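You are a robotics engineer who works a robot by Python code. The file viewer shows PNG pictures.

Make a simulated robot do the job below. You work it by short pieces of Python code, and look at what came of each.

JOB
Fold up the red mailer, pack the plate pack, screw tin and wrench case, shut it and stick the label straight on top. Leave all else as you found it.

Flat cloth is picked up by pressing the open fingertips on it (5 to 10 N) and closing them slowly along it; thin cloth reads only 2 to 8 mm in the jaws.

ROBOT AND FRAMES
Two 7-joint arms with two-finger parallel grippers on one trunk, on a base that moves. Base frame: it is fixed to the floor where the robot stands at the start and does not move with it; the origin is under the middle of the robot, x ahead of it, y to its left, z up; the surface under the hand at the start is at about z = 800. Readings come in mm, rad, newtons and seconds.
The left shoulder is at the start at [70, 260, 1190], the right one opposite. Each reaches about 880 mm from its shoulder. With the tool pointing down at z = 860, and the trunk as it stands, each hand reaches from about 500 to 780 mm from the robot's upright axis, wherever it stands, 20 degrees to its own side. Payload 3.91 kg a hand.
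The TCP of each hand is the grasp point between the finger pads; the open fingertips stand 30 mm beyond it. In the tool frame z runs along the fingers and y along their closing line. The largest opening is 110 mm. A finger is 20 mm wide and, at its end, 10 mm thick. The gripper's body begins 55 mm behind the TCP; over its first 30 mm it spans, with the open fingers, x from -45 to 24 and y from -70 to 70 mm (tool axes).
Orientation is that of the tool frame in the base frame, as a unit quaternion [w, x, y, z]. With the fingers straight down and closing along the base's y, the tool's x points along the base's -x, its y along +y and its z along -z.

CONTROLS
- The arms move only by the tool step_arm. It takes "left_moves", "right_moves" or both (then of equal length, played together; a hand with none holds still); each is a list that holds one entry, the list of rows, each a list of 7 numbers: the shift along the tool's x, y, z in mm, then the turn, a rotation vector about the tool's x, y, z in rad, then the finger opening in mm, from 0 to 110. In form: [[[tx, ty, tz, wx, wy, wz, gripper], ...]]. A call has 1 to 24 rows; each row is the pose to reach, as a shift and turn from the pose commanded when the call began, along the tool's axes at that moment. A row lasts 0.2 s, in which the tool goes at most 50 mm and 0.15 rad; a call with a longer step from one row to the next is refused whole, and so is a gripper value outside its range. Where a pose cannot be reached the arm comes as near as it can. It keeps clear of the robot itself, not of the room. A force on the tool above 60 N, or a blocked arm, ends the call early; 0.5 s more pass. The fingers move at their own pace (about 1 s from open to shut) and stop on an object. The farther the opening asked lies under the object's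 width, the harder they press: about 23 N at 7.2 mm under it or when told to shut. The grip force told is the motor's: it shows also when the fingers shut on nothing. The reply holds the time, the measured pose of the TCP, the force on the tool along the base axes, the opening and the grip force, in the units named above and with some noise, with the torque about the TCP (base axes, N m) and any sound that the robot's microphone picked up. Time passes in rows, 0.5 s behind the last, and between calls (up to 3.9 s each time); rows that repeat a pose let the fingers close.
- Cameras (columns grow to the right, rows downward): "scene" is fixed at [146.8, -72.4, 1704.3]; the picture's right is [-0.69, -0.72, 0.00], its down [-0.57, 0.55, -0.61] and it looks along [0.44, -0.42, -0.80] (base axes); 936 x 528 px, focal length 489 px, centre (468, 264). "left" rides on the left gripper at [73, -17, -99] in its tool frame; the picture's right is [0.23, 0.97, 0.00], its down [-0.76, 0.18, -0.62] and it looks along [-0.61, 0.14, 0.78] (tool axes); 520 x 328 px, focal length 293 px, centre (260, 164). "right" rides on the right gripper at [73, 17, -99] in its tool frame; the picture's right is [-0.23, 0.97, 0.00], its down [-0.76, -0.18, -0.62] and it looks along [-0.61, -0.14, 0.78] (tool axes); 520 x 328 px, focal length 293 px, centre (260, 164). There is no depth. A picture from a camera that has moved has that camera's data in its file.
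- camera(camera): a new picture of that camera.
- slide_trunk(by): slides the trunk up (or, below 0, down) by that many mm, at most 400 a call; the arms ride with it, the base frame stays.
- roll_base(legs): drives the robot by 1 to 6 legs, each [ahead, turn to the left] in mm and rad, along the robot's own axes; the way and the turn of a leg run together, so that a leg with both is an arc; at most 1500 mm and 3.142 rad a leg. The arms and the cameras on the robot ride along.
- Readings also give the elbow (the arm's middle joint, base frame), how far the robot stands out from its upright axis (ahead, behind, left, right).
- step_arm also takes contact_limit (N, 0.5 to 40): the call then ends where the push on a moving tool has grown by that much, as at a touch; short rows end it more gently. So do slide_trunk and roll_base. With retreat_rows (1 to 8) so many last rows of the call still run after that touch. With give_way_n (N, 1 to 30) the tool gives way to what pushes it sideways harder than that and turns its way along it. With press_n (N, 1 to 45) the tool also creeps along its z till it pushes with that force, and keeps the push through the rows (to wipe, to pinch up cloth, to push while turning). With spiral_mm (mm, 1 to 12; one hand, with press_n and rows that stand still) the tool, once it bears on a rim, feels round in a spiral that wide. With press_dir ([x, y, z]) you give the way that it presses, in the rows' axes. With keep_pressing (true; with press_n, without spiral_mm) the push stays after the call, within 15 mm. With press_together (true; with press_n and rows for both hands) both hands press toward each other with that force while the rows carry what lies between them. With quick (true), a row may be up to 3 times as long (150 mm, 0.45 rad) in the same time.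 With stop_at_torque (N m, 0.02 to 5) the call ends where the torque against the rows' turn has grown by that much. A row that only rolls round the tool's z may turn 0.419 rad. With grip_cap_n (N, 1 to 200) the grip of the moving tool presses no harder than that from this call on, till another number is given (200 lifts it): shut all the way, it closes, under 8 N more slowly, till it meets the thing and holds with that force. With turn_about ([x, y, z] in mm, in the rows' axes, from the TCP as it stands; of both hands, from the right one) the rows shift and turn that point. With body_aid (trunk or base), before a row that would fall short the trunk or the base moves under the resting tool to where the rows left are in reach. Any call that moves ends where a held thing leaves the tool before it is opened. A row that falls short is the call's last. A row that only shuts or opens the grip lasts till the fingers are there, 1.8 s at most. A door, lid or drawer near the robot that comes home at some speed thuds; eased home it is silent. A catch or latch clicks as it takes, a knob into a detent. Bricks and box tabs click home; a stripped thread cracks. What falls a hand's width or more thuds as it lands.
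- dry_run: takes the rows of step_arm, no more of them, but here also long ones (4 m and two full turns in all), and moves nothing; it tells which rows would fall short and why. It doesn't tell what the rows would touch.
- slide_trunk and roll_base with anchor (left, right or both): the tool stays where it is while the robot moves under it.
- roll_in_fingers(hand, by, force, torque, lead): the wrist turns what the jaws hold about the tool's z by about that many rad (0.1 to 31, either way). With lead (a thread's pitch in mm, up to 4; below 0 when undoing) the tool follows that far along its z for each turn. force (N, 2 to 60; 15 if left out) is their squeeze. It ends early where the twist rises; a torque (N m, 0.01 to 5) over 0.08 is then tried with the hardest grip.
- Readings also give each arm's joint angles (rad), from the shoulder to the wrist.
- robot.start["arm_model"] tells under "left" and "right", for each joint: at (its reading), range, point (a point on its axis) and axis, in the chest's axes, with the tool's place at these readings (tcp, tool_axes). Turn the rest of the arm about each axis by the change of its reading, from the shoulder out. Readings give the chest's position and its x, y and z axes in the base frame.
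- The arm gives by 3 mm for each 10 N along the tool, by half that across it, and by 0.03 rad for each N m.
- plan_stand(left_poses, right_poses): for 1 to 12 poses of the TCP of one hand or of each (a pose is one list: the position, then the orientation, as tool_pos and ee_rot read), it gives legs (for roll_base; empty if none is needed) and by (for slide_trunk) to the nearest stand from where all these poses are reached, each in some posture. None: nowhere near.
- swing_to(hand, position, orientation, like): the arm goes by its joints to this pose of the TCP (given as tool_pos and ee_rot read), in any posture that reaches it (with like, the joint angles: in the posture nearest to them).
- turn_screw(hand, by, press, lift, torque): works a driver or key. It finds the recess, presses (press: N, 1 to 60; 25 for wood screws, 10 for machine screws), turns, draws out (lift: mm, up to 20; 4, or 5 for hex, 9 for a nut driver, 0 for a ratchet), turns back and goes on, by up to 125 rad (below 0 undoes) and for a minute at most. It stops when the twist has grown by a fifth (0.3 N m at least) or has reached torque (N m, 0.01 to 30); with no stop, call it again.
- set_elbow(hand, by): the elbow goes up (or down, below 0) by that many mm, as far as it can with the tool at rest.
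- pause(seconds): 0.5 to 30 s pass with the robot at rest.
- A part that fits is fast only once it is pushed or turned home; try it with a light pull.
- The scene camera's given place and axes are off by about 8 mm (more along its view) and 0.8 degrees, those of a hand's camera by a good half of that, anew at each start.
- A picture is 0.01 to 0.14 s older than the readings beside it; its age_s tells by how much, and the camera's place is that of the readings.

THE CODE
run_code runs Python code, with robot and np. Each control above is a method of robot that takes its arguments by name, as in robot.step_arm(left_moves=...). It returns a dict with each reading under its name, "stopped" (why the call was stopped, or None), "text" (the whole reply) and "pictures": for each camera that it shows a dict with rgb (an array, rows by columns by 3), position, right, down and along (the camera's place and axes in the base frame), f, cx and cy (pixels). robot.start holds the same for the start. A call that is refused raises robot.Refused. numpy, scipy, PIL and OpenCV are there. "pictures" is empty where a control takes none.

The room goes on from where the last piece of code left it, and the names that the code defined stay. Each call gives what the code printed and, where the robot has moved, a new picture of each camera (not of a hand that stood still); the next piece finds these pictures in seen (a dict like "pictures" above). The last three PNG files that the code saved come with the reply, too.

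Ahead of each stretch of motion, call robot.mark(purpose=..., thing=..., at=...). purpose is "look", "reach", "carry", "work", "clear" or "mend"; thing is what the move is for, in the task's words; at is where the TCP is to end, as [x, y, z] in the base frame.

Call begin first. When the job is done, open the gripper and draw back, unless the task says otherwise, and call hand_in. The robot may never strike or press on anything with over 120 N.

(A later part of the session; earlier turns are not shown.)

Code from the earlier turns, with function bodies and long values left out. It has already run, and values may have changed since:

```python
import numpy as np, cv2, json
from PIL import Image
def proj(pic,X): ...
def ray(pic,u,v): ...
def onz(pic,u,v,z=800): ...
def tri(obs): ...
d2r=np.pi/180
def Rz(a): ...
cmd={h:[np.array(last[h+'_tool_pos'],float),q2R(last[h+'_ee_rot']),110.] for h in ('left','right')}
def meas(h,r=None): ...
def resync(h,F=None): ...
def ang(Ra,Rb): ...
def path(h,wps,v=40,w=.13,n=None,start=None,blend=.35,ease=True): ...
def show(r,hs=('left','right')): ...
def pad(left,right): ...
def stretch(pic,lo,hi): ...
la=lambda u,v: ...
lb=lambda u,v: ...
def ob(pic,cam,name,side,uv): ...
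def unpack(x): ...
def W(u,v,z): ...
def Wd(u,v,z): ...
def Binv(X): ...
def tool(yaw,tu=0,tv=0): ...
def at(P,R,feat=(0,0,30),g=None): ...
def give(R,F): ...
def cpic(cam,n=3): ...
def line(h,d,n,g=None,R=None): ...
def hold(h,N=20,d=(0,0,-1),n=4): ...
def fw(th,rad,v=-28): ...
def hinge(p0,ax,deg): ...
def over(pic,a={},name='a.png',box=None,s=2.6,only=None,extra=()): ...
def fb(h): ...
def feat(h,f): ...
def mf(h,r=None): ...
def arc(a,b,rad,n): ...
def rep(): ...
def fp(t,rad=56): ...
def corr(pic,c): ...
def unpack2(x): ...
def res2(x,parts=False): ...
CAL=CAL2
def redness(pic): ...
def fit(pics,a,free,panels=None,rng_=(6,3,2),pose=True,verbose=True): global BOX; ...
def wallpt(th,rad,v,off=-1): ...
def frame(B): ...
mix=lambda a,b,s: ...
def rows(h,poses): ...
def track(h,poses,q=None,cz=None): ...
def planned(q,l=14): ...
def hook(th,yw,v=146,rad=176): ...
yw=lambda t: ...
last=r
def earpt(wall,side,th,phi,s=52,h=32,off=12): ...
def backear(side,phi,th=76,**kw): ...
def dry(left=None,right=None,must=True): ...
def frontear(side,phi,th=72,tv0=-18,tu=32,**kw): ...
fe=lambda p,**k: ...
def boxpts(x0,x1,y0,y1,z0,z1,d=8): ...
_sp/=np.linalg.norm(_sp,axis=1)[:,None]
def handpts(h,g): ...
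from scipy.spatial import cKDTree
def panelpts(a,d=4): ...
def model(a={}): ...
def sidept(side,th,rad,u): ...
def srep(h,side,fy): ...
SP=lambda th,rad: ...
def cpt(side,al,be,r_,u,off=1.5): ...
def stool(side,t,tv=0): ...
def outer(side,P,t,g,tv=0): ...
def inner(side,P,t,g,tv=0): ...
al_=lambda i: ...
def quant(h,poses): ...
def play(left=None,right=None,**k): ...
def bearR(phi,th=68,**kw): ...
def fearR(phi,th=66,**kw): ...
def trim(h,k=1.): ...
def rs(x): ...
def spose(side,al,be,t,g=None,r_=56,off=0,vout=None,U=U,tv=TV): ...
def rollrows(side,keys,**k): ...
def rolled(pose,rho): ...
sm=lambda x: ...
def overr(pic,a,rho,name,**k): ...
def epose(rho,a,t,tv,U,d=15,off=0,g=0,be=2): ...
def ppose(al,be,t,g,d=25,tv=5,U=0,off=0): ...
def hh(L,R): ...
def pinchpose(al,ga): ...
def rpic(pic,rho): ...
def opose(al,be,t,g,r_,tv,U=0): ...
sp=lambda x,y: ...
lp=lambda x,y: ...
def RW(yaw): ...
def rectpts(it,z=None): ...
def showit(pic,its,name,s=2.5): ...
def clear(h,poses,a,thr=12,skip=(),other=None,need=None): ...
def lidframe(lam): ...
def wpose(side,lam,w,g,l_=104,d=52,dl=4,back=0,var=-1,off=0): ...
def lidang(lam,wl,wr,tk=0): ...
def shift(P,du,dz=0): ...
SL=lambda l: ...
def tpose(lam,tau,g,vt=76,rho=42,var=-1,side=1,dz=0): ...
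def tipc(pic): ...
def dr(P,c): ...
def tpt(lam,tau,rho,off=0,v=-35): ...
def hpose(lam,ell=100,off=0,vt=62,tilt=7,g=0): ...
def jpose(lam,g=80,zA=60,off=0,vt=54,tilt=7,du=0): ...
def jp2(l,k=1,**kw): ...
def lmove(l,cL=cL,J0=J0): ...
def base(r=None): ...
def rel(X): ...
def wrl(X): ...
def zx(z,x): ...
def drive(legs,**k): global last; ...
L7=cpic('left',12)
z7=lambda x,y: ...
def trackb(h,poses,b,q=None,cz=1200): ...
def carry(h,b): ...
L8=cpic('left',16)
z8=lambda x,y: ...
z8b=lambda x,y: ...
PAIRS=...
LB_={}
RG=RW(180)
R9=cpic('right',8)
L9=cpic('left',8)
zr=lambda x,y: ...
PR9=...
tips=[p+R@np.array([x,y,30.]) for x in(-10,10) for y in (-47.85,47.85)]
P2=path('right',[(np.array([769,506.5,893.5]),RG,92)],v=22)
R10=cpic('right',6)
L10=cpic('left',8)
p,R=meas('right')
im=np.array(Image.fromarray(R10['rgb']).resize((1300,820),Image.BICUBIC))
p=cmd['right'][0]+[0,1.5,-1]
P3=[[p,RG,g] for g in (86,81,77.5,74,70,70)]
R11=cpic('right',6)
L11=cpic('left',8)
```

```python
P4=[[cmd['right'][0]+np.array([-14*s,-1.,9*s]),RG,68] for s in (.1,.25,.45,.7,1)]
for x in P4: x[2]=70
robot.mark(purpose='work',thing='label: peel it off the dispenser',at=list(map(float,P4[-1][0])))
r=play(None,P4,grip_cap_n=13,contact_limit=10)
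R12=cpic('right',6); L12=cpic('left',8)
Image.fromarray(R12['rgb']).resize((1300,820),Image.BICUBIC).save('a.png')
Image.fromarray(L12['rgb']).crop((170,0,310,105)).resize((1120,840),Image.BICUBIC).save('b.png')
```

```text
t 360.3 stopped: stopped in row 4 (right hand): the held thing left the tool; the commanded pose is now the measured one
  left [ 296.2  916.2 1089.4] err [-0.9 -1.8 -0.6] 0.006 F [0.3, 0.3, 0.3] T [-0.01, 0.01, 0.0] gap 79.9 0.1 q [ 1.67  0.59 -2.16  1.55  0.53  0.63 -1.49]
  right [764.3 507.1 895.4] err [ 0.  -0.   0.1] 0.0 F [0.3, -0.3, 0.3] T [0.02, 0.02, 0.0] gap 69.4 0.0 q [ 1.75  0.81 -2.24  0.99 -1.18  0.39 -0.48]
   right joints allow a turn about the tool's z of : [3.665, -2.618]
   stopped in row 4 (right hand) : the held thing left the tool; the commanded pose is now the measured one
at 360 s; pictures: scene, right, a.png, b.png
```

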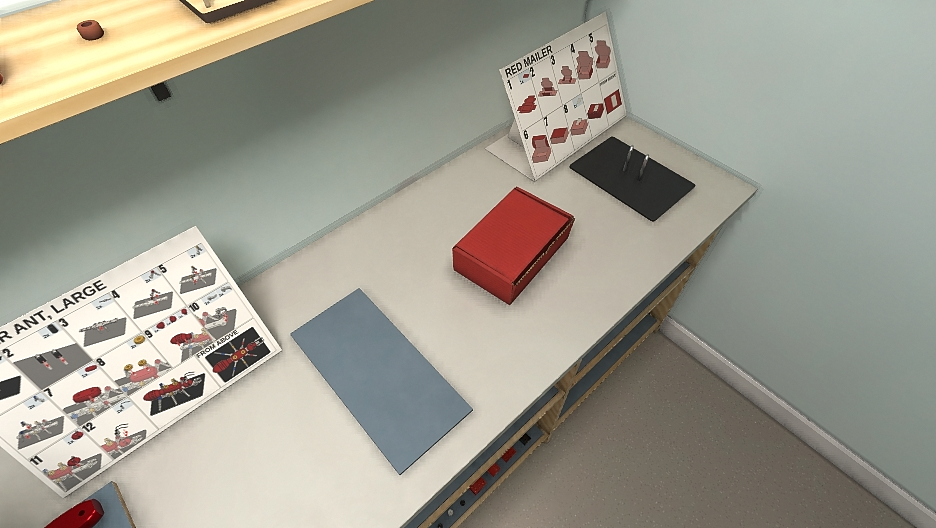

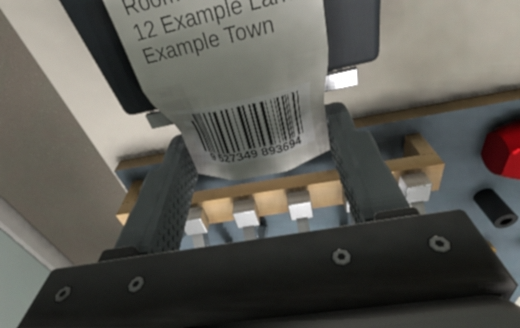

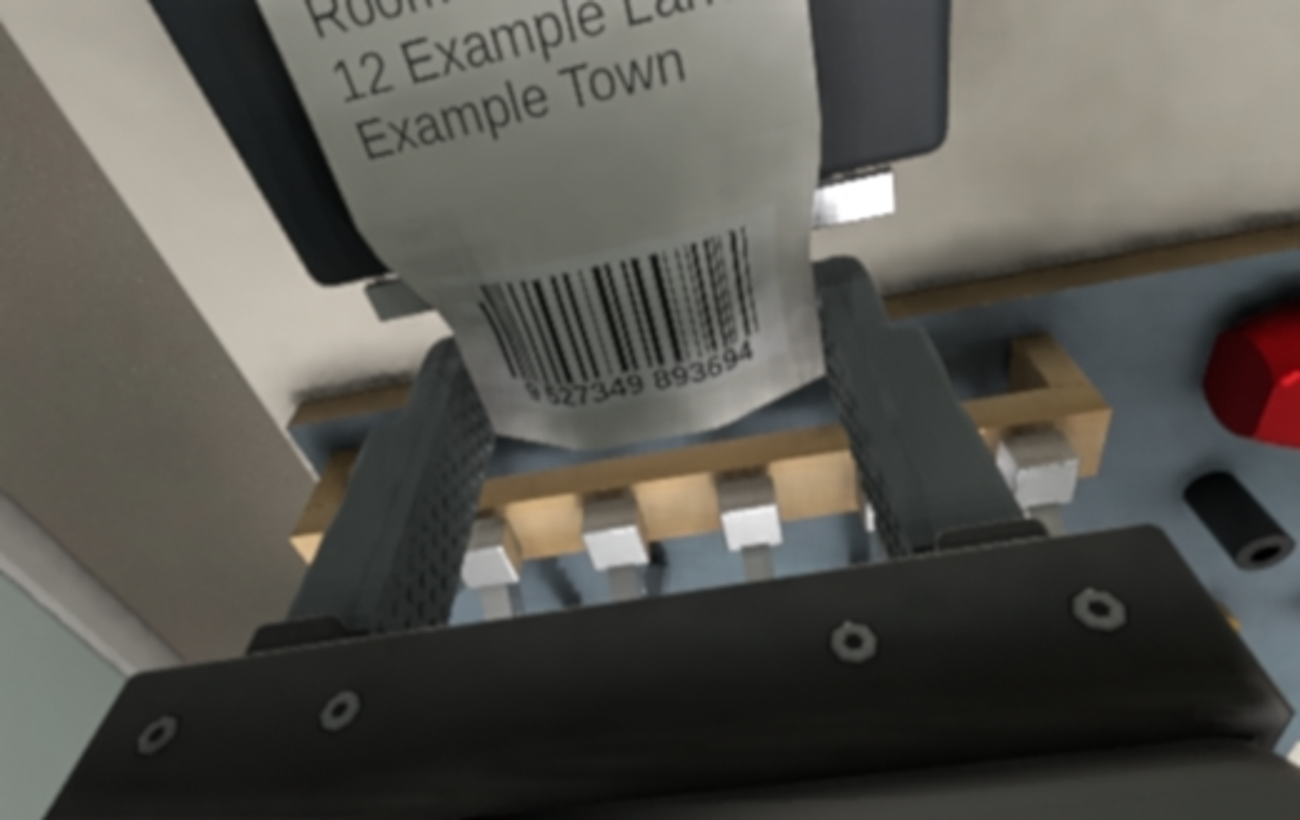

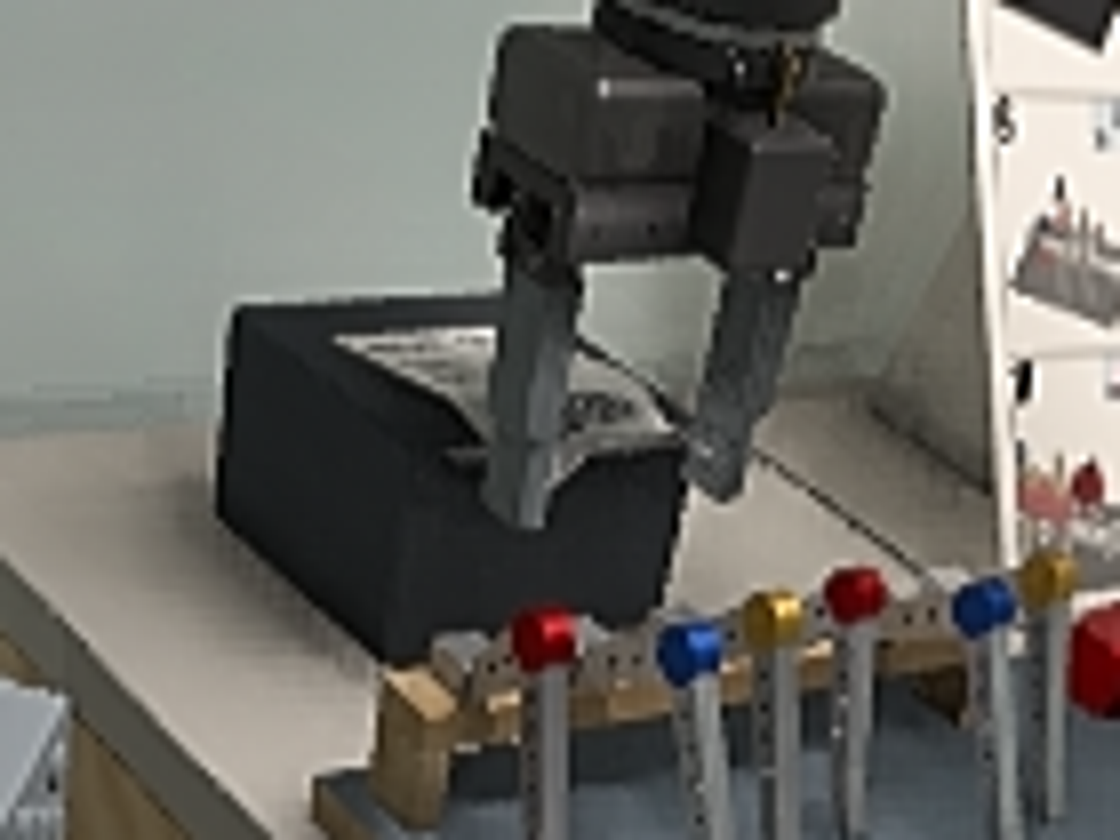

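```python
def sph(c,r): return _sp*r+np.array(c,float)
KN=[LB_[f'k{i}']+[0,3,1] for i in range(1,7)]
OBS={'knobs':np.concatenate([sph(k,9) for k in KN]),
     'legs':np.concatenate([np.r_[np.linspace(k,[700,k[1],860],14)+[0,0,5],boxpts(690,708,k[1]-7,k[1]+7,850,868,4)] for k in KN]),
     'rack':boxpts(688,716,395,628,815,850,4),'block':np.r_[boxpts(793,900,446,565,800,870,3),boxpts(784.5,793,455,557,862,870,2)],
     'poster':boxpts(734,860,320,326,800,1120,8),'wall':boxpts(945,950,300,700,800,1300,10)}
def oclear(h,poses,extra={},thr=25):
    T={k:cKDTree(v) for k,v in {**OBS,**extra}.items()}; w={}
    for i,(p,R,g) in enumerate(poses):
        for n,X in handpts(h,g).items():
            X=X@R.T+p
            for k,t in T.items():
                d=t.query(X,distance_upper_bound=thr+1)[0].min()
                if d<thr and d<w.get((n,k),(99,))[0]: w[(n,k)]=(round(float(d),1),i)
    print('oclear',w); return w
def spose(T,th,g,up=1,yaw=0):
    """T: inner edge of the lower fingertip"""
    t=th*d2r; z=np.array([np.cos(t),0,-np.sin(t)]); y=up*np.array([np.sin(t),0,np.cos(t)])
    return list(at(np.array(T,float),Rz(yaw)@np.c_[np.cross(y,z),y,z],(0,-up*g/2,30),g))
for th in (33,36,40):
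  for up in (1,-1):
    t=th*d2r; z=np.array([np.cos(t),0,-np.sin(t)])
    T0=np.array([754+20*np.cos(t)-3*np.sin(t),506,870-20*np.sin(t)-3*np.cos(t)])
    pre=spose(T0-45*z,th,110,up)
    Pp=path('right',[(cmd['right'][0]+[0,0,45],None,92),(pre[0]+[0,0,12],pre[1],110),spose(T0,th,110,up),spose([783,506,918],th,0,up)],v=25)
    tr=track('right',Pp); print(th,up,T0.round(),len(Pp),[round(float(x[1]),2) for x in tr[::2]],tr[-1][0].round(1),tr[-1][2][3].round())
    oclear('right',Pp[2:])
```

```text
33 1 [769. 506. 857.] 21 [0.27, 0.21, 0.2, 0.19, 0.17, 0.15, 0.13, 0.12, 0.15, 0.27, 0.22] [ 1.7  0.9 -2.2  1.8 -1.2 -1.  -1.4] [ 588.  312. 1224.]
oclear {('f-', 'legs'): (16.3, 14), ('f-', 'knobs'): (15.6, 15), ('body', 'knobs'): (17.6, 17), ('body', 'legs'): (22.4, 17), ('f-', 'block'): (20.3, 17)}
33 -1 [769. 506. 857.] 21 [0.27, 0.24, 0.29, 0.36, 0.4, 0.42, 0.39, 0.25, 0.13, 0.23, 0.19] [ 1.7  1.  -2.1  1.8 -1.3 -1.   1.7] [ 589.  306. 1215.]
oclear {('f+', 'legs'): (16.5, 15), ('f+', 'knobs'): (15.7, 15), ('body', 'knobs'): (17.5, 17), ('body', 'legs'): (22.4, 17), ('f+', 'block'): (20.2, 17)}
36 1 [768. 506. 856.] 21 [0.27, 0.21, 0.2, 0.19, 0.18, 0.16, 0.15, 0.15, 0.2, 0.31, 0.24] [ 1.8  1.  -2.2  1.8 -1.2 -0.9 -1.4] [ 588.  305. 1227.]
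oclear {('f-', 'legs'): (17.5, 14), ('f-', 'knobs'): (20.2, 15), ('body', 'knobs'): (22.2, 17), ('f-', 'block'): (20.8, 16)}
36 -1 [768. 506. 856.] 21 [0.27, 0.24, 0.28, 0.35, 0.39, 0.4, 0.37, 0.25, 0.17, 0.27, 0.21] [ 1.7  1.  -2.1  1.8 -1.3 -0.9  1.7] [ 588.  300. 1218.]
oclear {('f+', 'legs'): (18.1, 14), ('f+', 'knobs'): (20.3, 15), ('body', 'knobs'): (22.2, 17), ('f+', 'block'): (20.9, 16)}
40 1 [767. 506. 855.] 21 [0.27, 0.21, 0.2, 0.2, 0.19, 0.18, 0.18, 0.18, 0.25, 0.34, 0.26] [ 1.8  1.  -2.2  1.8 -1.2 -0.8 -1.5] [ 587.  297. 1231.]
oclear {('f-', 'legs'): (19.1, 14), ('f-', 'block'): (19.8, 16)}
40 -1 [767. 506. 855.] 21 [0.27, 0.23, 0.28, 0.34, 0.37, 0.38, 0.35, 0.25, 0.22, 0.3, 0.23] [ 1.7  1.  -2.1  1.7 -1.2 -0.8  1.6] [ 588.  293. 1223.]
oclear {('f+', 'legs'): (19.5, 14), ('f+', 'block'): (19.8, 16)}
at 360 s; pictures: none, as the robot has not moved
```

```python
TH=36; t=TH*d2r; ZS=np.array([np.cos(t),0,-np.sin(t)]); YS=np.array([np.sin(t),0,np.cos(t)])
T0=np.array([754,506,870.])+20*ZS-3*YS
pre=spose(T0-48*ZS+[0,0,6],TH,110,-1)
c=list(cmd['right'])
Pp=[[c[0],c[1],g] for g in (76,83,90)]
Pp+=path('right',[(c[0]+[0,0,40],None,96),(pre[0]+[0,0,8],pre[1],110),pre],v=25,w=.13,start=Pp[-1])
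print(len(Pp)); oclear('right',Pp[5:],extra={'label':boxpts(752,872,466,546,870,872,3)})
dry(None,Pp)
robot.mark(purpose='mend',thing='label: regrip by its free end',at=list(map(float,pre[0])))
r=play(None,Pp,grip_cap_n=200)
R13=cpic('right',6); L13=cpic('left',12)
Image.fromarray(R13['rgb']).resize((1300,820),Image.BICUBIC).save('a.png')
Image.fromarray(L13['rgb']).crop((170,0,310,105)).resize((1120,840),Image.BICUBIC).save('b.png')
```

```text
21
oclear {('f+', 'legs'): (20.5, 15), ('f+', 'knobs'): (19.0, 15)}
DRY every row is in reach
t 365.3 stopped: None
  left [ 296.   915.8 1089.6] err [-1.1 -2.2 -0.4] 0.007 F [0.1, -0.6, -0.1] T [0.02, 0.02, 0.0] gap 79.9 0.0 q [ 1.66  0.59 -2.16  1.55  0.54  0.63 -1.49]
  right [737.3 503.9 953. ] err [-0.3 -2.1  0.8] 0.004 F [-0.7, 0.4, 0.3] T [0.04, 0.02, 0.01] gap 109.6 0.0 q [ 1.76  0.97 -2.11  1.86 -1.4  -0.93  1.85]
   right joints allow a turn about the tool's z of : [1.047, -4.887]
at 365 s; pictures: scene, right, a.png, b.png
```

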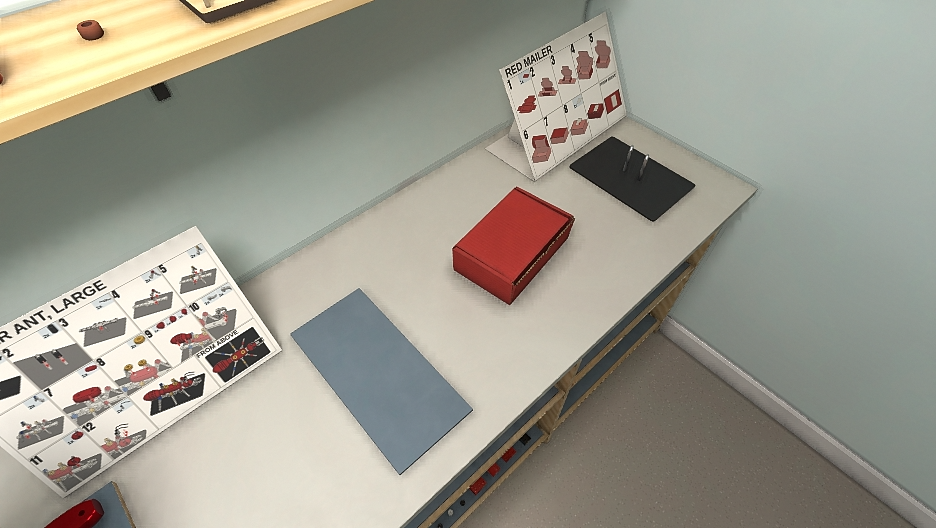

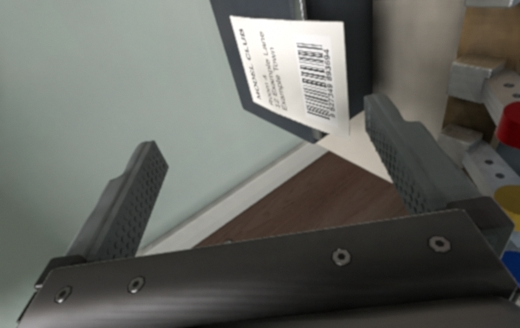

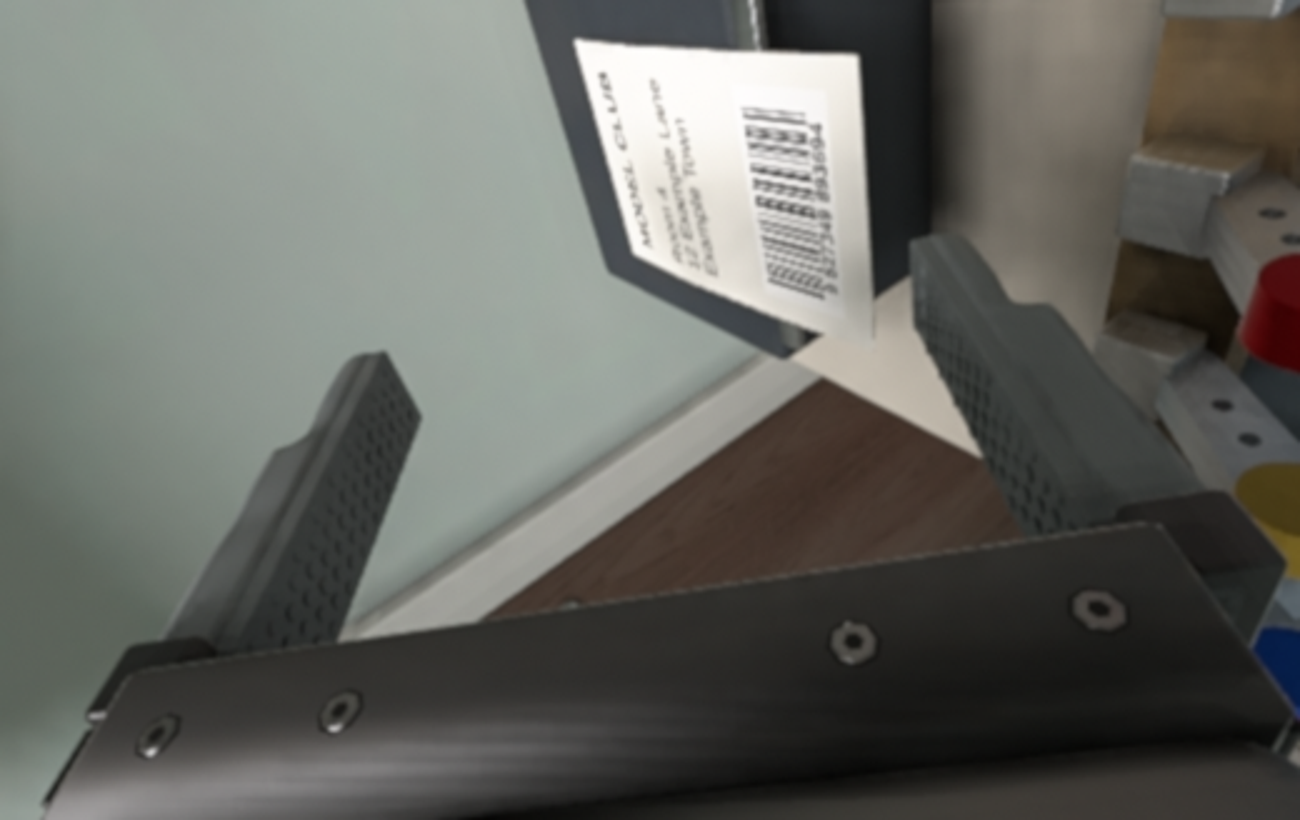

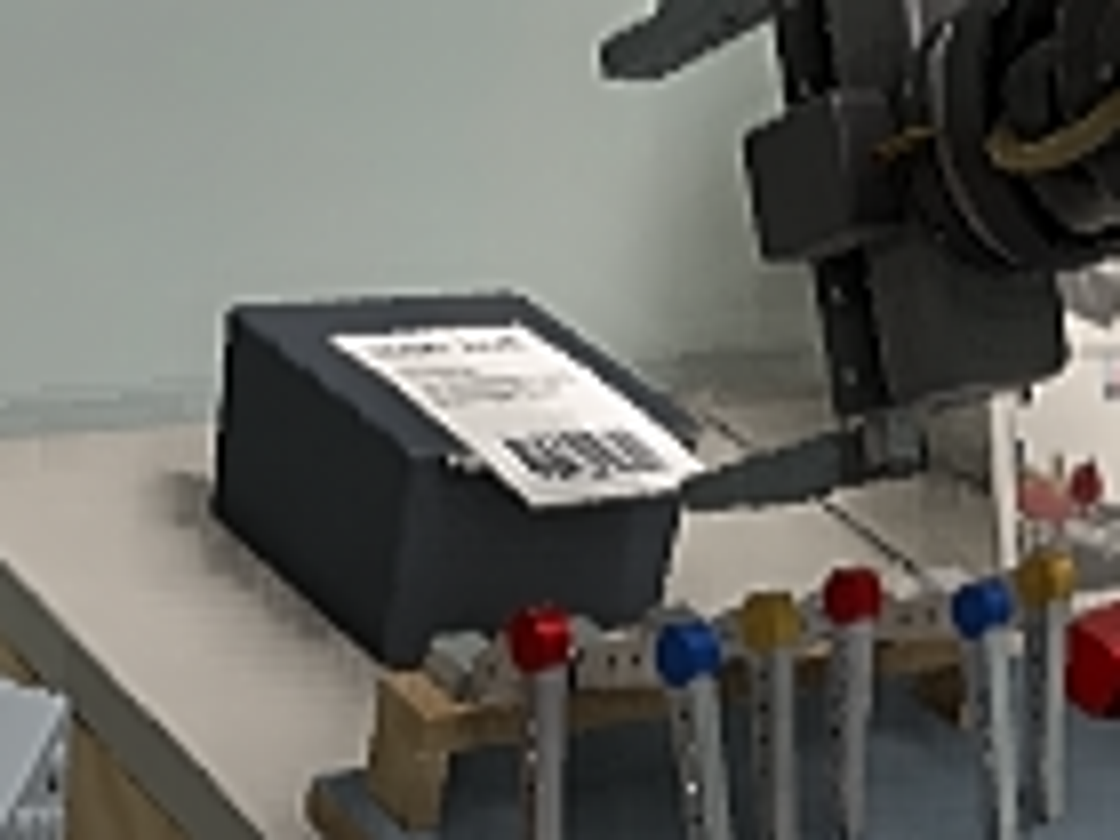

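```python
PR13=dict(fr=(858,53),fl=(874,340),br=(574,38),bl=(632,254))
zb=lambda x,y:(170+x/8,y/8)
PL13=dict(fl=(530,506),bl=(328,333),br=(520,323))
for k,q in PR13.items():
    print(k,onz(R13,*zr(*q),870.5).round(1), tri([(R13,zr(*q)),(L13,zb(*PL13[k]))]) if k in PL13 else '')
print('block corners',onz(R13,*zr(608,270),870).round(1),onz(R13,*zr(787,357),870).round(1))
```

```text
fr [759.  467.7 870.5] 
fl [758.8 540.3 870.5] (array([759.40667752, 541.31822834, 868.66236027]), [array([ 1.2, -0.4]), array([-0.1, -0.3])])
br [877.8 468.5 870.5] (array([868.99715269, 466.80828302, 874.14042522]), [array([ 1.2, -0.4]), array([-0.1, -0.4])])
bl [878.6 547.5 870.5] (array([870.45344828, 543.27188232, 873.9820266 ]), [array([ 0.7, -0.3]), array([-0.1, -0.3])])
block corners [904.4 562.6 870. ] [795.8 562.2 870. ]
at 365 s; pictures: none, as the robot has not moved
```

```python
E0=np.array([758.5,506.5,868.5]); T0=E0+21*ZS-4.5*YS
PI=path('right',[spose(T0-30*ZS-1*YS,TH,110,-1),spose(T0,TH,110,-1)],v=14)
print(len(PI)); oclear('right',PI,extra={'label':boxpts(758,872,466,546,868,870,2)})
dry(None,PI)
robot.mark(purpose='reach',thing='label',at=list(map(float,PI[-1][0])))
r=play(None,PI)
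R14=cpic('right',6); L14=cpic('left',12)
p,R=meas('right'); print('tip',(p+R@[0,55,30]).round(1),T0.round(1))
Image.fromarray(R14['rgb']).resize((1300,820),Image.BICUBIC).save('a.png')
Image.fromarray(L14['rgb']).crop((170,0,310,105)).resize((1120,840),Image.BICUBIC).save('b.png')
```

```text
7
oclear {('f+', 'knobs'): (10.1, 4), ('f+', 'legs'): (9.3, 4), ('f+', 'label'): (4.0, 6), ('body', 'knobs'): (19.0, 6), ('f+', 'rack'): (19.2, 4), ('body', 'legs'): (22.8, 6), ('f+', 'block'): (15.0, 6)}
DRY every row is in reach
t 367.7 stopped: None
  left [ 296.1  915.9 1089.6] err [-1.  -2.1 -0.4] 0.008 F [0.2, 0.1, -0.6] T [0.01, 0.0, -0.01] gap 79.9 0.1 q [ 1.67  0.59 -2.16  1.55  0.53  0.63 -1.49]
  right [780.3 505.4 916.8] err [-0.6 -1.1  2.2] 0.003 F [-0.8, -0.8, 0.3] T [0.01, -0.02, 0.01] gap 109.6 0.1 q [ 1.71  0.98 -2.16  1.68 -1.07 -0.92  1.55]
   right joints allow a turn about the tool's z of : [1.571, -4.712]
tip [772.2 505.5 854.7] [772.8 506.5 852.5]
at 368 s; pictures: scene, right, a.png, b.png
```

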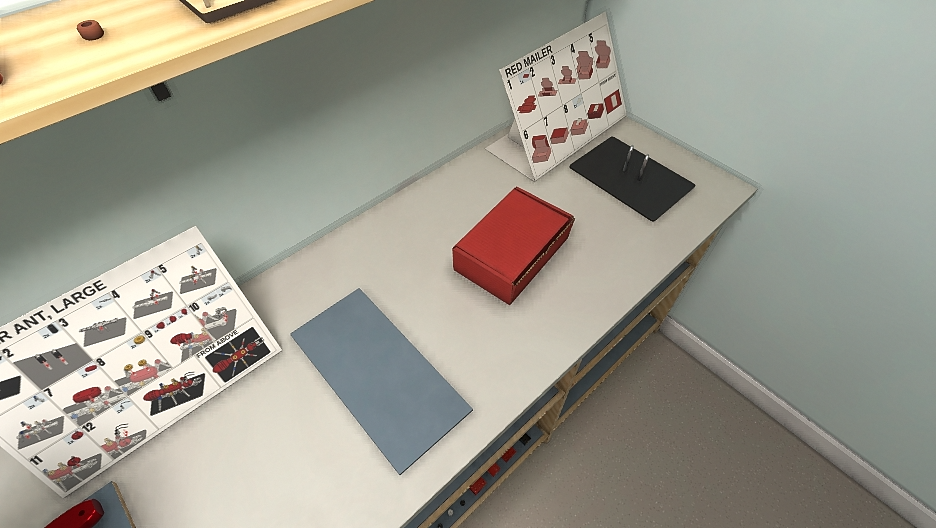

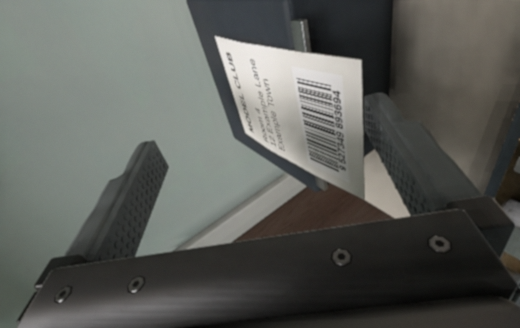

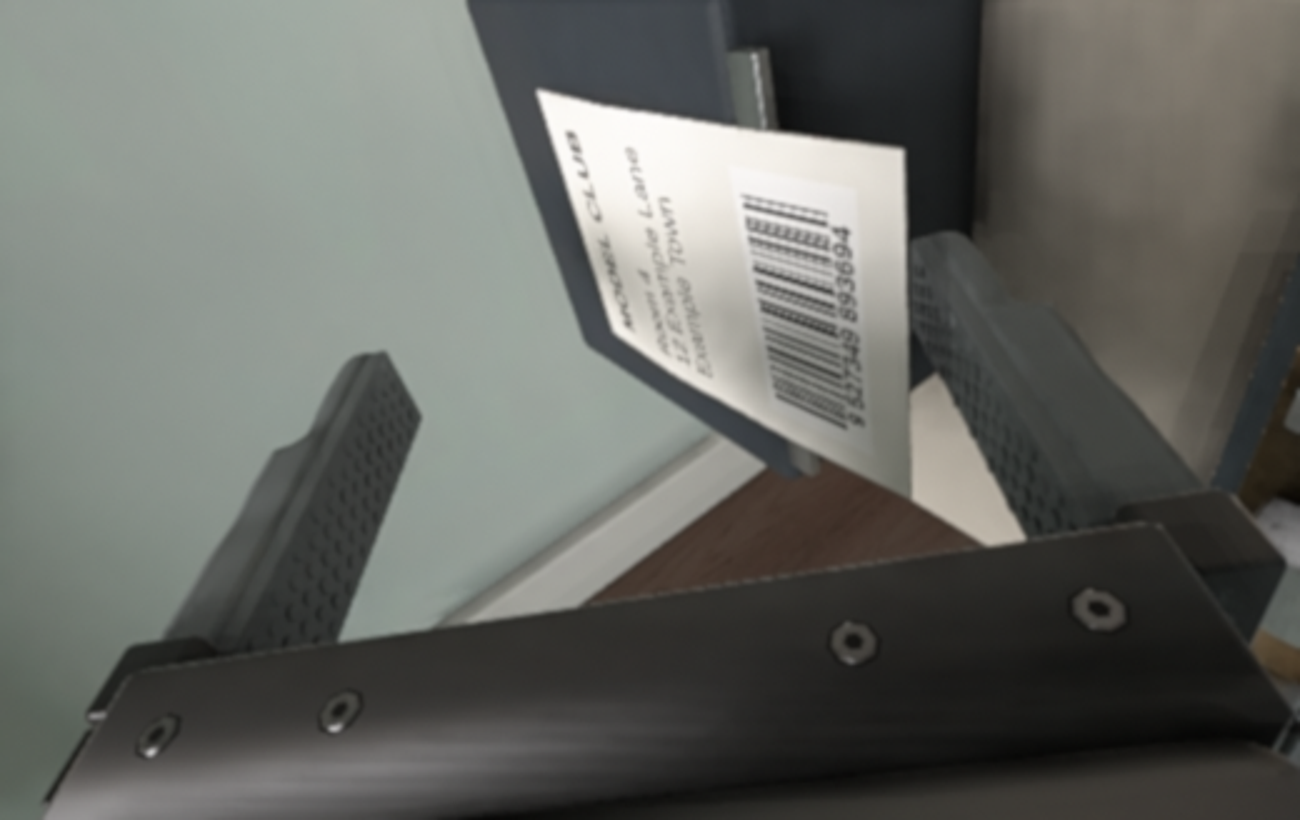

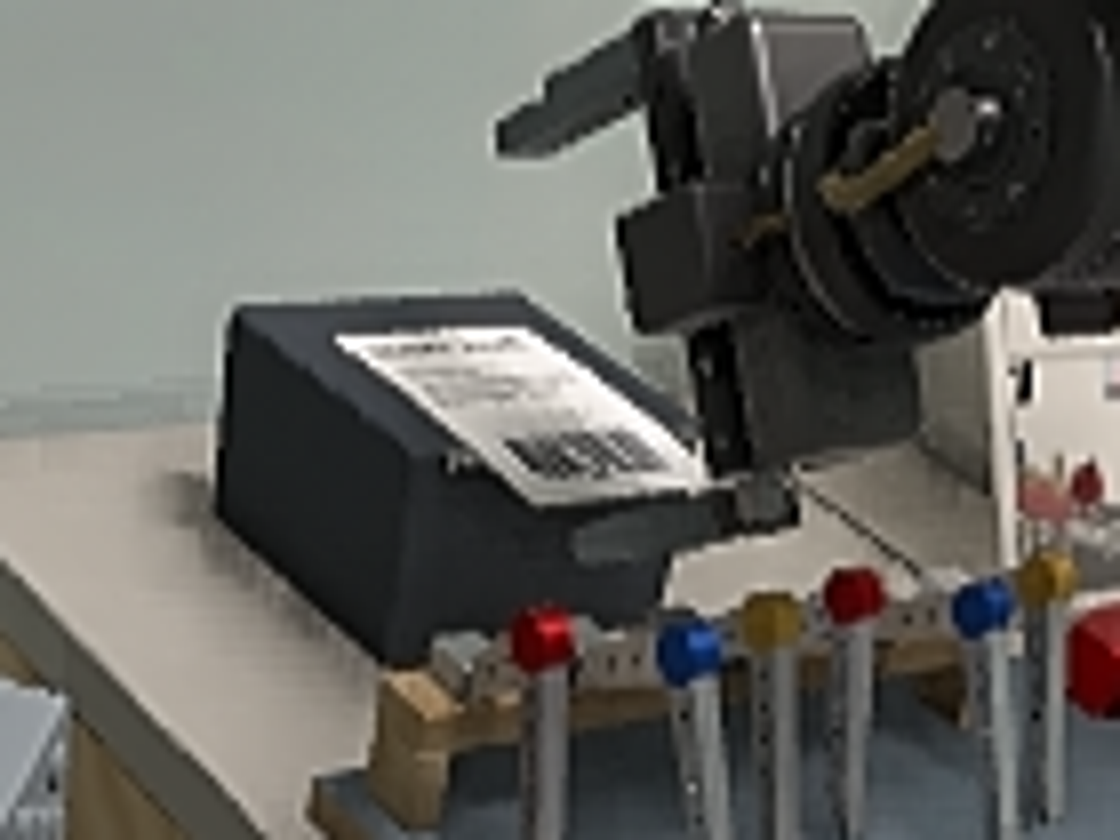

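```python
PR14=dict(fr=(904,149),fl=(912,498),br=(536,88),bl=(612,332))
PL14=dict(fl=(533,507),bl=(333,335),br=(524,326))
p,R=meas('right'); LC={}
for k in PR14:
    X,e=tri([(R13,zr(*PR13[k])),(R14,zr(*PR14[k]))]); LC[k]=X; print(k,X.round(1),e,'tool',(R.T@(X-p)).round(1),onz(R14,*zr(*PR14[k]),870.5).round(1))
    if k in PL14: print('   ',tri([(R14,zr(*PR14[k])),(L14,zb(*PL14[k]))]))
# front corners from the known width, both at one height
for z in (866,868,870,872,874):
    a_,b_=onz(R14,*zr(*PR14['fr']),z),onz(R14,*zr(*PR14['fl']),z); print(z,a_.round(1),b_.round(1),np.linalg.norm(a_-b_).round(1),(R.T@((a_+b_)/2-p)).round(1))
```

```text
fr [755.1 466.2 875. ] [array([-0.4,  0.3]), array([ 0.5, -0.3])] tool [39.3 48.6  4.1] [759.1 468.6 870.5]
fl [750.3 531.3 880.1] [array([-0.4,  0.1]), array([ 0.5, -0.1])] tool [-25.9  47.3  -2.6] [758.4 544.8 870.5]
    (array([756.69203994, 543.17868338, 870.42483449]), [array([ 2.7, -0.7]), array([-0.2, -0.6])])
br [864.9 466.  877.4] [array([0., 0.]), array([-0., -0.])] tool [ 39.7 -17.9  91.5] [879.9 469.6 870.5]
    (array([867.30493433, 466.76051769, 874.48245484]), [array([ 2.5, -0.7]), array([-0. , -0.6])])
bl [869.9 542.8 875.1] [array([0., 0.]), array([-0., -0.])] tool [-37.1 -19.   97.1] [879.9 549.4 870.5]
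    (array([869.08227718, 542.63493399, 874.22343183]), [array([ 1.4, -0.4]), array([-0.1, -0.5])])
866 [762.8 471.  866. ] [762. 551. 866.] 80.0 [-5.5 51.6 15.4]
868 [761.1 469.9 868. ] [760.4 548.3 868. ] 78.3 [-3.7 51.  12.9]
870 [759.5 468.9 870. ] [758.8 545.5 870. ] 76.6 [-1.8 50.3 10.4]
872 [757.9 467.9 872. ] [757.1 542.8 872. ] 74.9 [ 0.1 49.6  7.9]
874 [756.2 466.8 874. ] [755.5 540.  874. ] 73.2 [ 2.  49.   5.4]
at 368 s; pictures: none, as the robot has not moved
```

```python
GS=[102,92,80,68,56,44,33,23,15,8,4,0,0]
PSc=[]
for g in GS:
    d=(110-g)/110*57          # rise of the lower finger
    d1=min(d,4.6); h=d-d1
    T=T0+d1*YS+np.array([110-np.sqrt(110**2-h*h)+4*min(1,h/25),0,h])
    PSc.append(spose(T,TH,g,-1))
print([x[0].round().tolist() for x in PSc]); oclear('right',PSc)
dry(None,PSc)
robot.mark(purpose='reach',thing='label: pinch its free end',at=list(map(float,PSc[-1][0])))
r=play(None,PSc)
R15=cpic('right',6); L15=cpic('left',12)
Image.fromarray(R15['rgb']).resize((1300,820),Image.BICUBIC).save('a.png')
Image.fromarray(L15['rgb']).crop((170,0,310,105)).resize((1120,840),Image.BICUBIC).save('b.png')
```

```text
[[781.0, 506.0, 915.0], [779.0, 506.0, 916.0], [777.0, 506.0, 917.0], [775.0, 506.0, 919.0], [774.0, 506.0, 920.0], [772.0, 506.0, 921.0], [771.0, 506.0, 923.0], [770.0, 506.0, 924.0], [769.0, 506.0, 925.0], [769.0, 506.0, 925.0], [769.0, 506.0, 926.0], [769.0, 506.0, 926.0], [769.0, 506.0, 926.0]]
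oclear {('body', 'knobs'): (18.9, 3), ('body', 'legs'): (22.9, 1), ('f+', 'knobs'): (19.5, 0), ('f+', 'legs'): (13.9, 0), ('f+', 'rack'): (23.6, 0), ('f+', 'block'): (6.0, 3)}
DRY every row is in reach
t 371.2 stopped: None
  left [ 296.1  915.9 1089.6] err [-1.  -2.1 -0.4] 0.008 F [-0.6, -0.7, 0.8] T [0.03, 0.0, -0.01] gap 79.9 0.0 q [ 1.67  0.59 -2.16  1.55  0.53  0.63 -1.49]
  right [768.6 504.5 927.2] err [ 0.  -2.   0.9] 0.007 F [0.8, 0.0, -0.7] T [0.0, -0.02, -0.02] gap 0.0 22.0 q [ 1.72  0.99 -2.14  1.73 -1.16 -0.92  1.62]
   right joints allow a turn about the tool's z of : [1.571, -4.712]
at 371 s; pictures: scene, right, a.png, b.png
```

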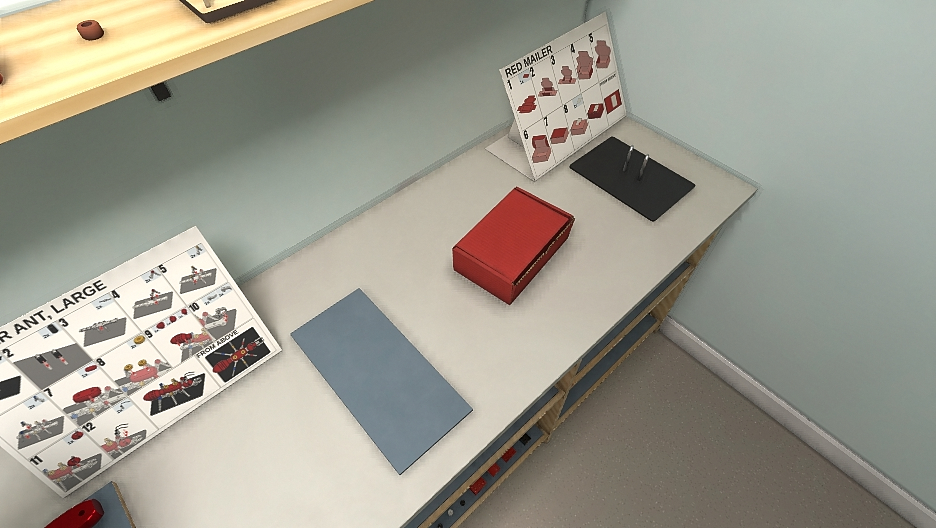

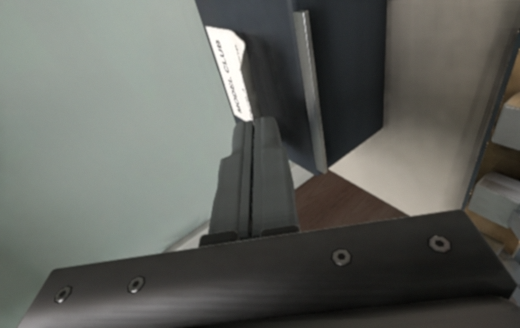

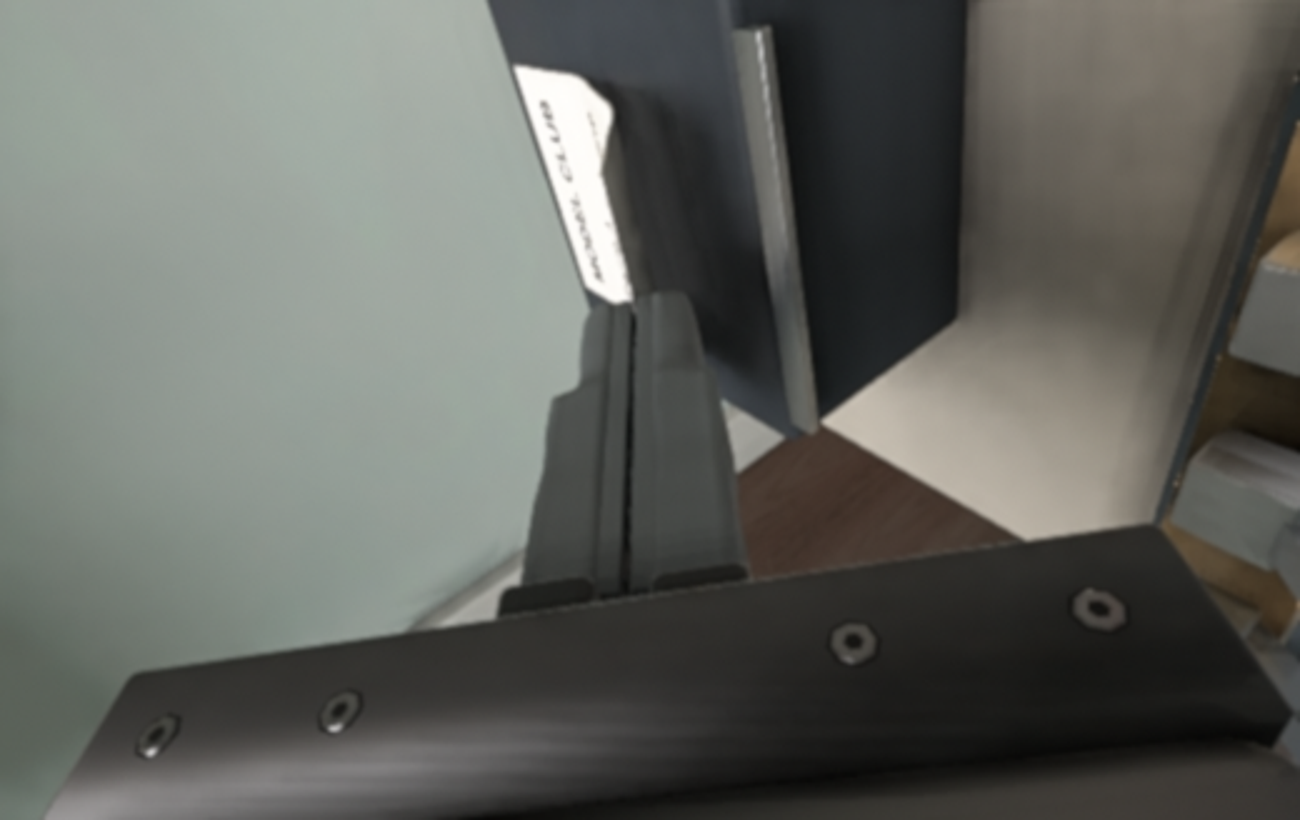

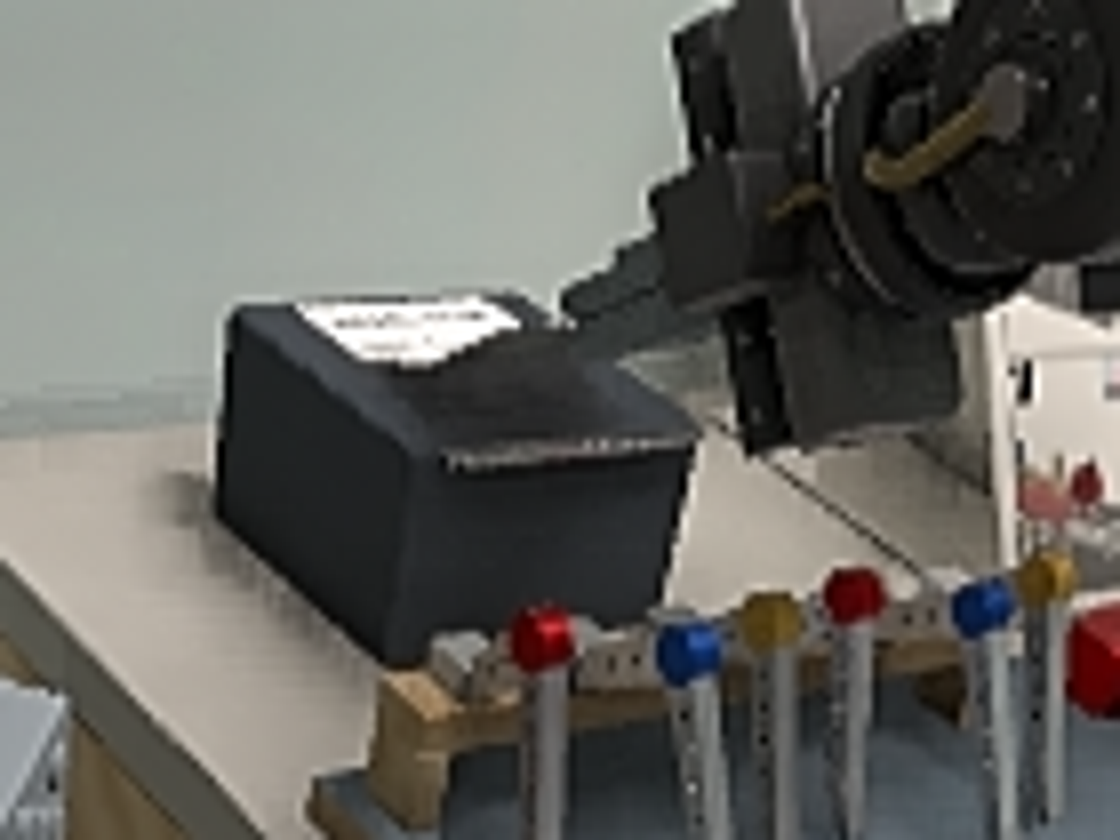

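```python
def avgf(cam,n):
    ps=[robot.camera(camera=cam)['pictures'][cam] for _ in range(n)]
    p=dict(ps[-1]); p['f32']=np.mean([x['rgb'] for x in ps],0); p['rgb']=p['f32'].round().astype(np.uint8); return corr(p,CAL[cam])
def enh(pic,box,s,lo,hi,name,gam=1):
    x0,y0,x1,y1=box; a=pic.get('f32',pic['rgb'].astype(float))[y0:y1,x0:x1]
    a=cv2.resize(a.astype(np.float32),None,fx=s,fy=s,interpolation=cv2.INTER_CUBIC)
    Image.fromarray((np.clip((a-lo)/(hi-lo),0,1)**gam*255).astype(np.uint8)).save(name)
R15=avgf('right',16); L15=avgf('left',16)
enh(R15,(190,0,340,190),6,20,110,'a.png')
enh(L15,(200,25,270,70),16,20,90,'b.png')
print(onz(R15,*zr(513,66),873).round(1),onz(R15,*zr(588,287),873).round(1))
```

```text
[898.2 467.7 873. ] [895.7 544.1 873. ]
at 371 s; pictures: a.png, b.png
```

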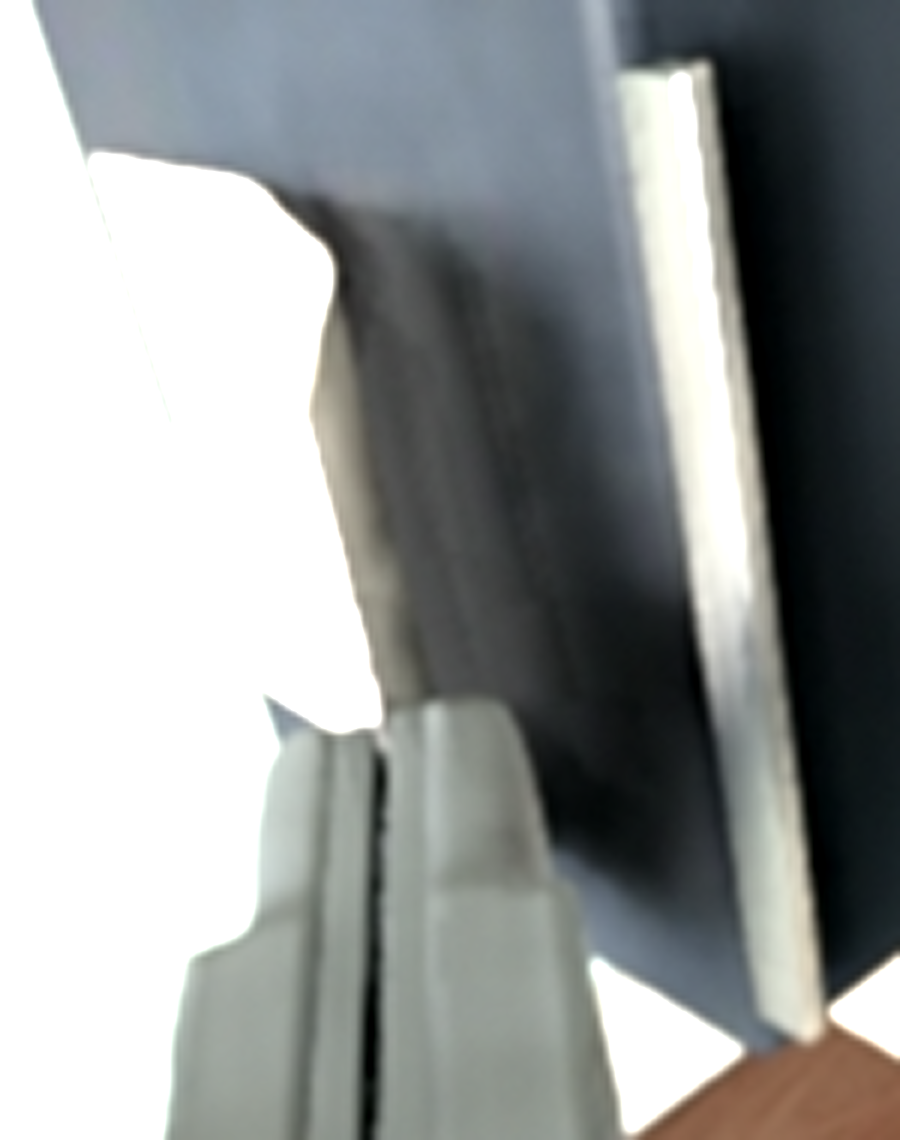

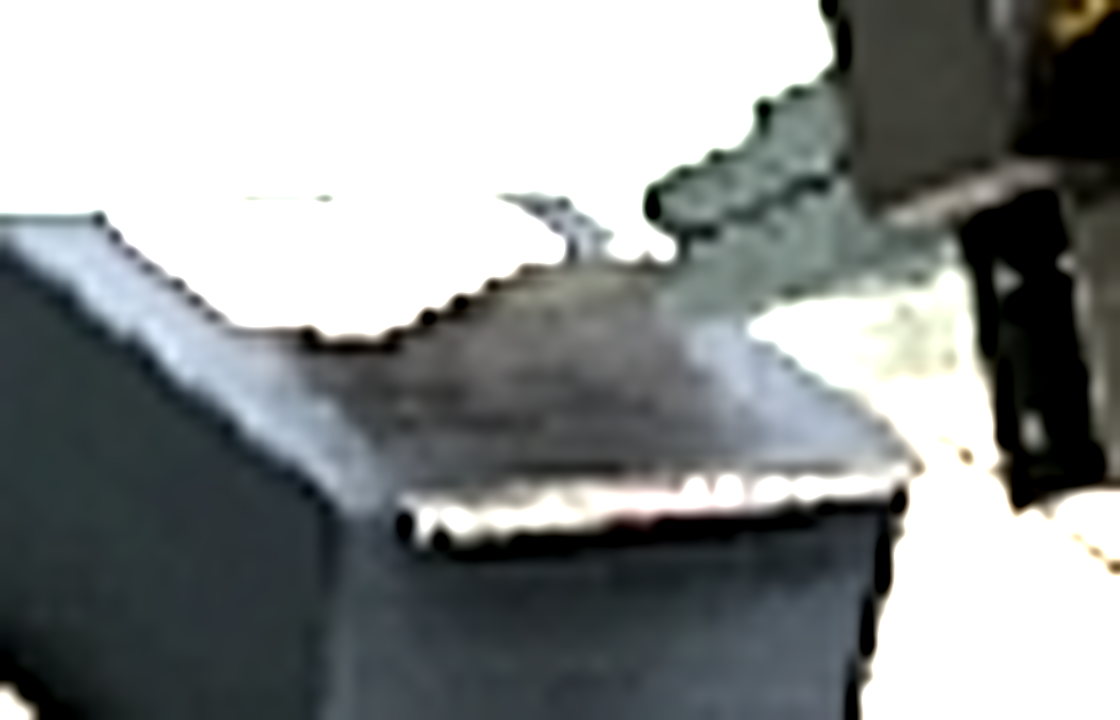

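```python
p,R=meas('right')
def ontool(pic,uv,axis,val):
    o=R.T@(pic['position']-p); d=R.T@ray(pic,*uv); return o+d*(val-o[axis])/d[axis]
for z in (30,25,20,15,10,5): print(z,proj(R15,np.array([p+R@[x,0,z] for x in (10,20,38)])).round(1).tolist())
print('corner',[ontool(R15,(242,70),0,x).round(1) for x in (30,34,38,42)],ontool(R15,(242,70),1,0).round(1))
enh(R15,(225,55,285,165),10,30,200,'a.png')
im=np.array(Image.fromarray(L15['rgb']).crop((200,25,270,70)).resize((1120,720),Image.BICUBIC))
for z,c in ((30,(255,0,0)),(20,(0,255,0)),(10,(0,255,255))):
    q=(proj(L15,np.array([p+R@[x,0,z] for x in (-38,-10,10,38)]))-[200,25])*16
    for a_ in q: cv2.circle(im,(int(a_[0]),int(a_[1])),5,c,2)
Image.fromarray(im).save('b.png')
```

```text
30 [[254.5, 118.7], [249.6, 101.1], [239.7, 65.5]]
25 [[254.3, 123.7], [249.3, 105.9], [239.1, 69.5]]
20 [[254.2, 129.0], [249.0, 110.9], [238.4, 73.8]]
15 [[254.0, 134.6], [248.7, 116.2], [237.7, 78.4]]
10 [[253.9, 140.5], [248.3, 121.9], [237.0, 83.3]]
5 [[253.7, 146.8], [248.0, 127.9], [236.2, 88.6]]
corner [array([30. , -1.9, 46.5]), array([34. , -0.3, 35. ]), array([38. ,  1.4, 23.6]), array([42. ,  3.1, 12.1])] [34.6  0.  33.2]
at 371 s; pictures: a.png, b.png
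```

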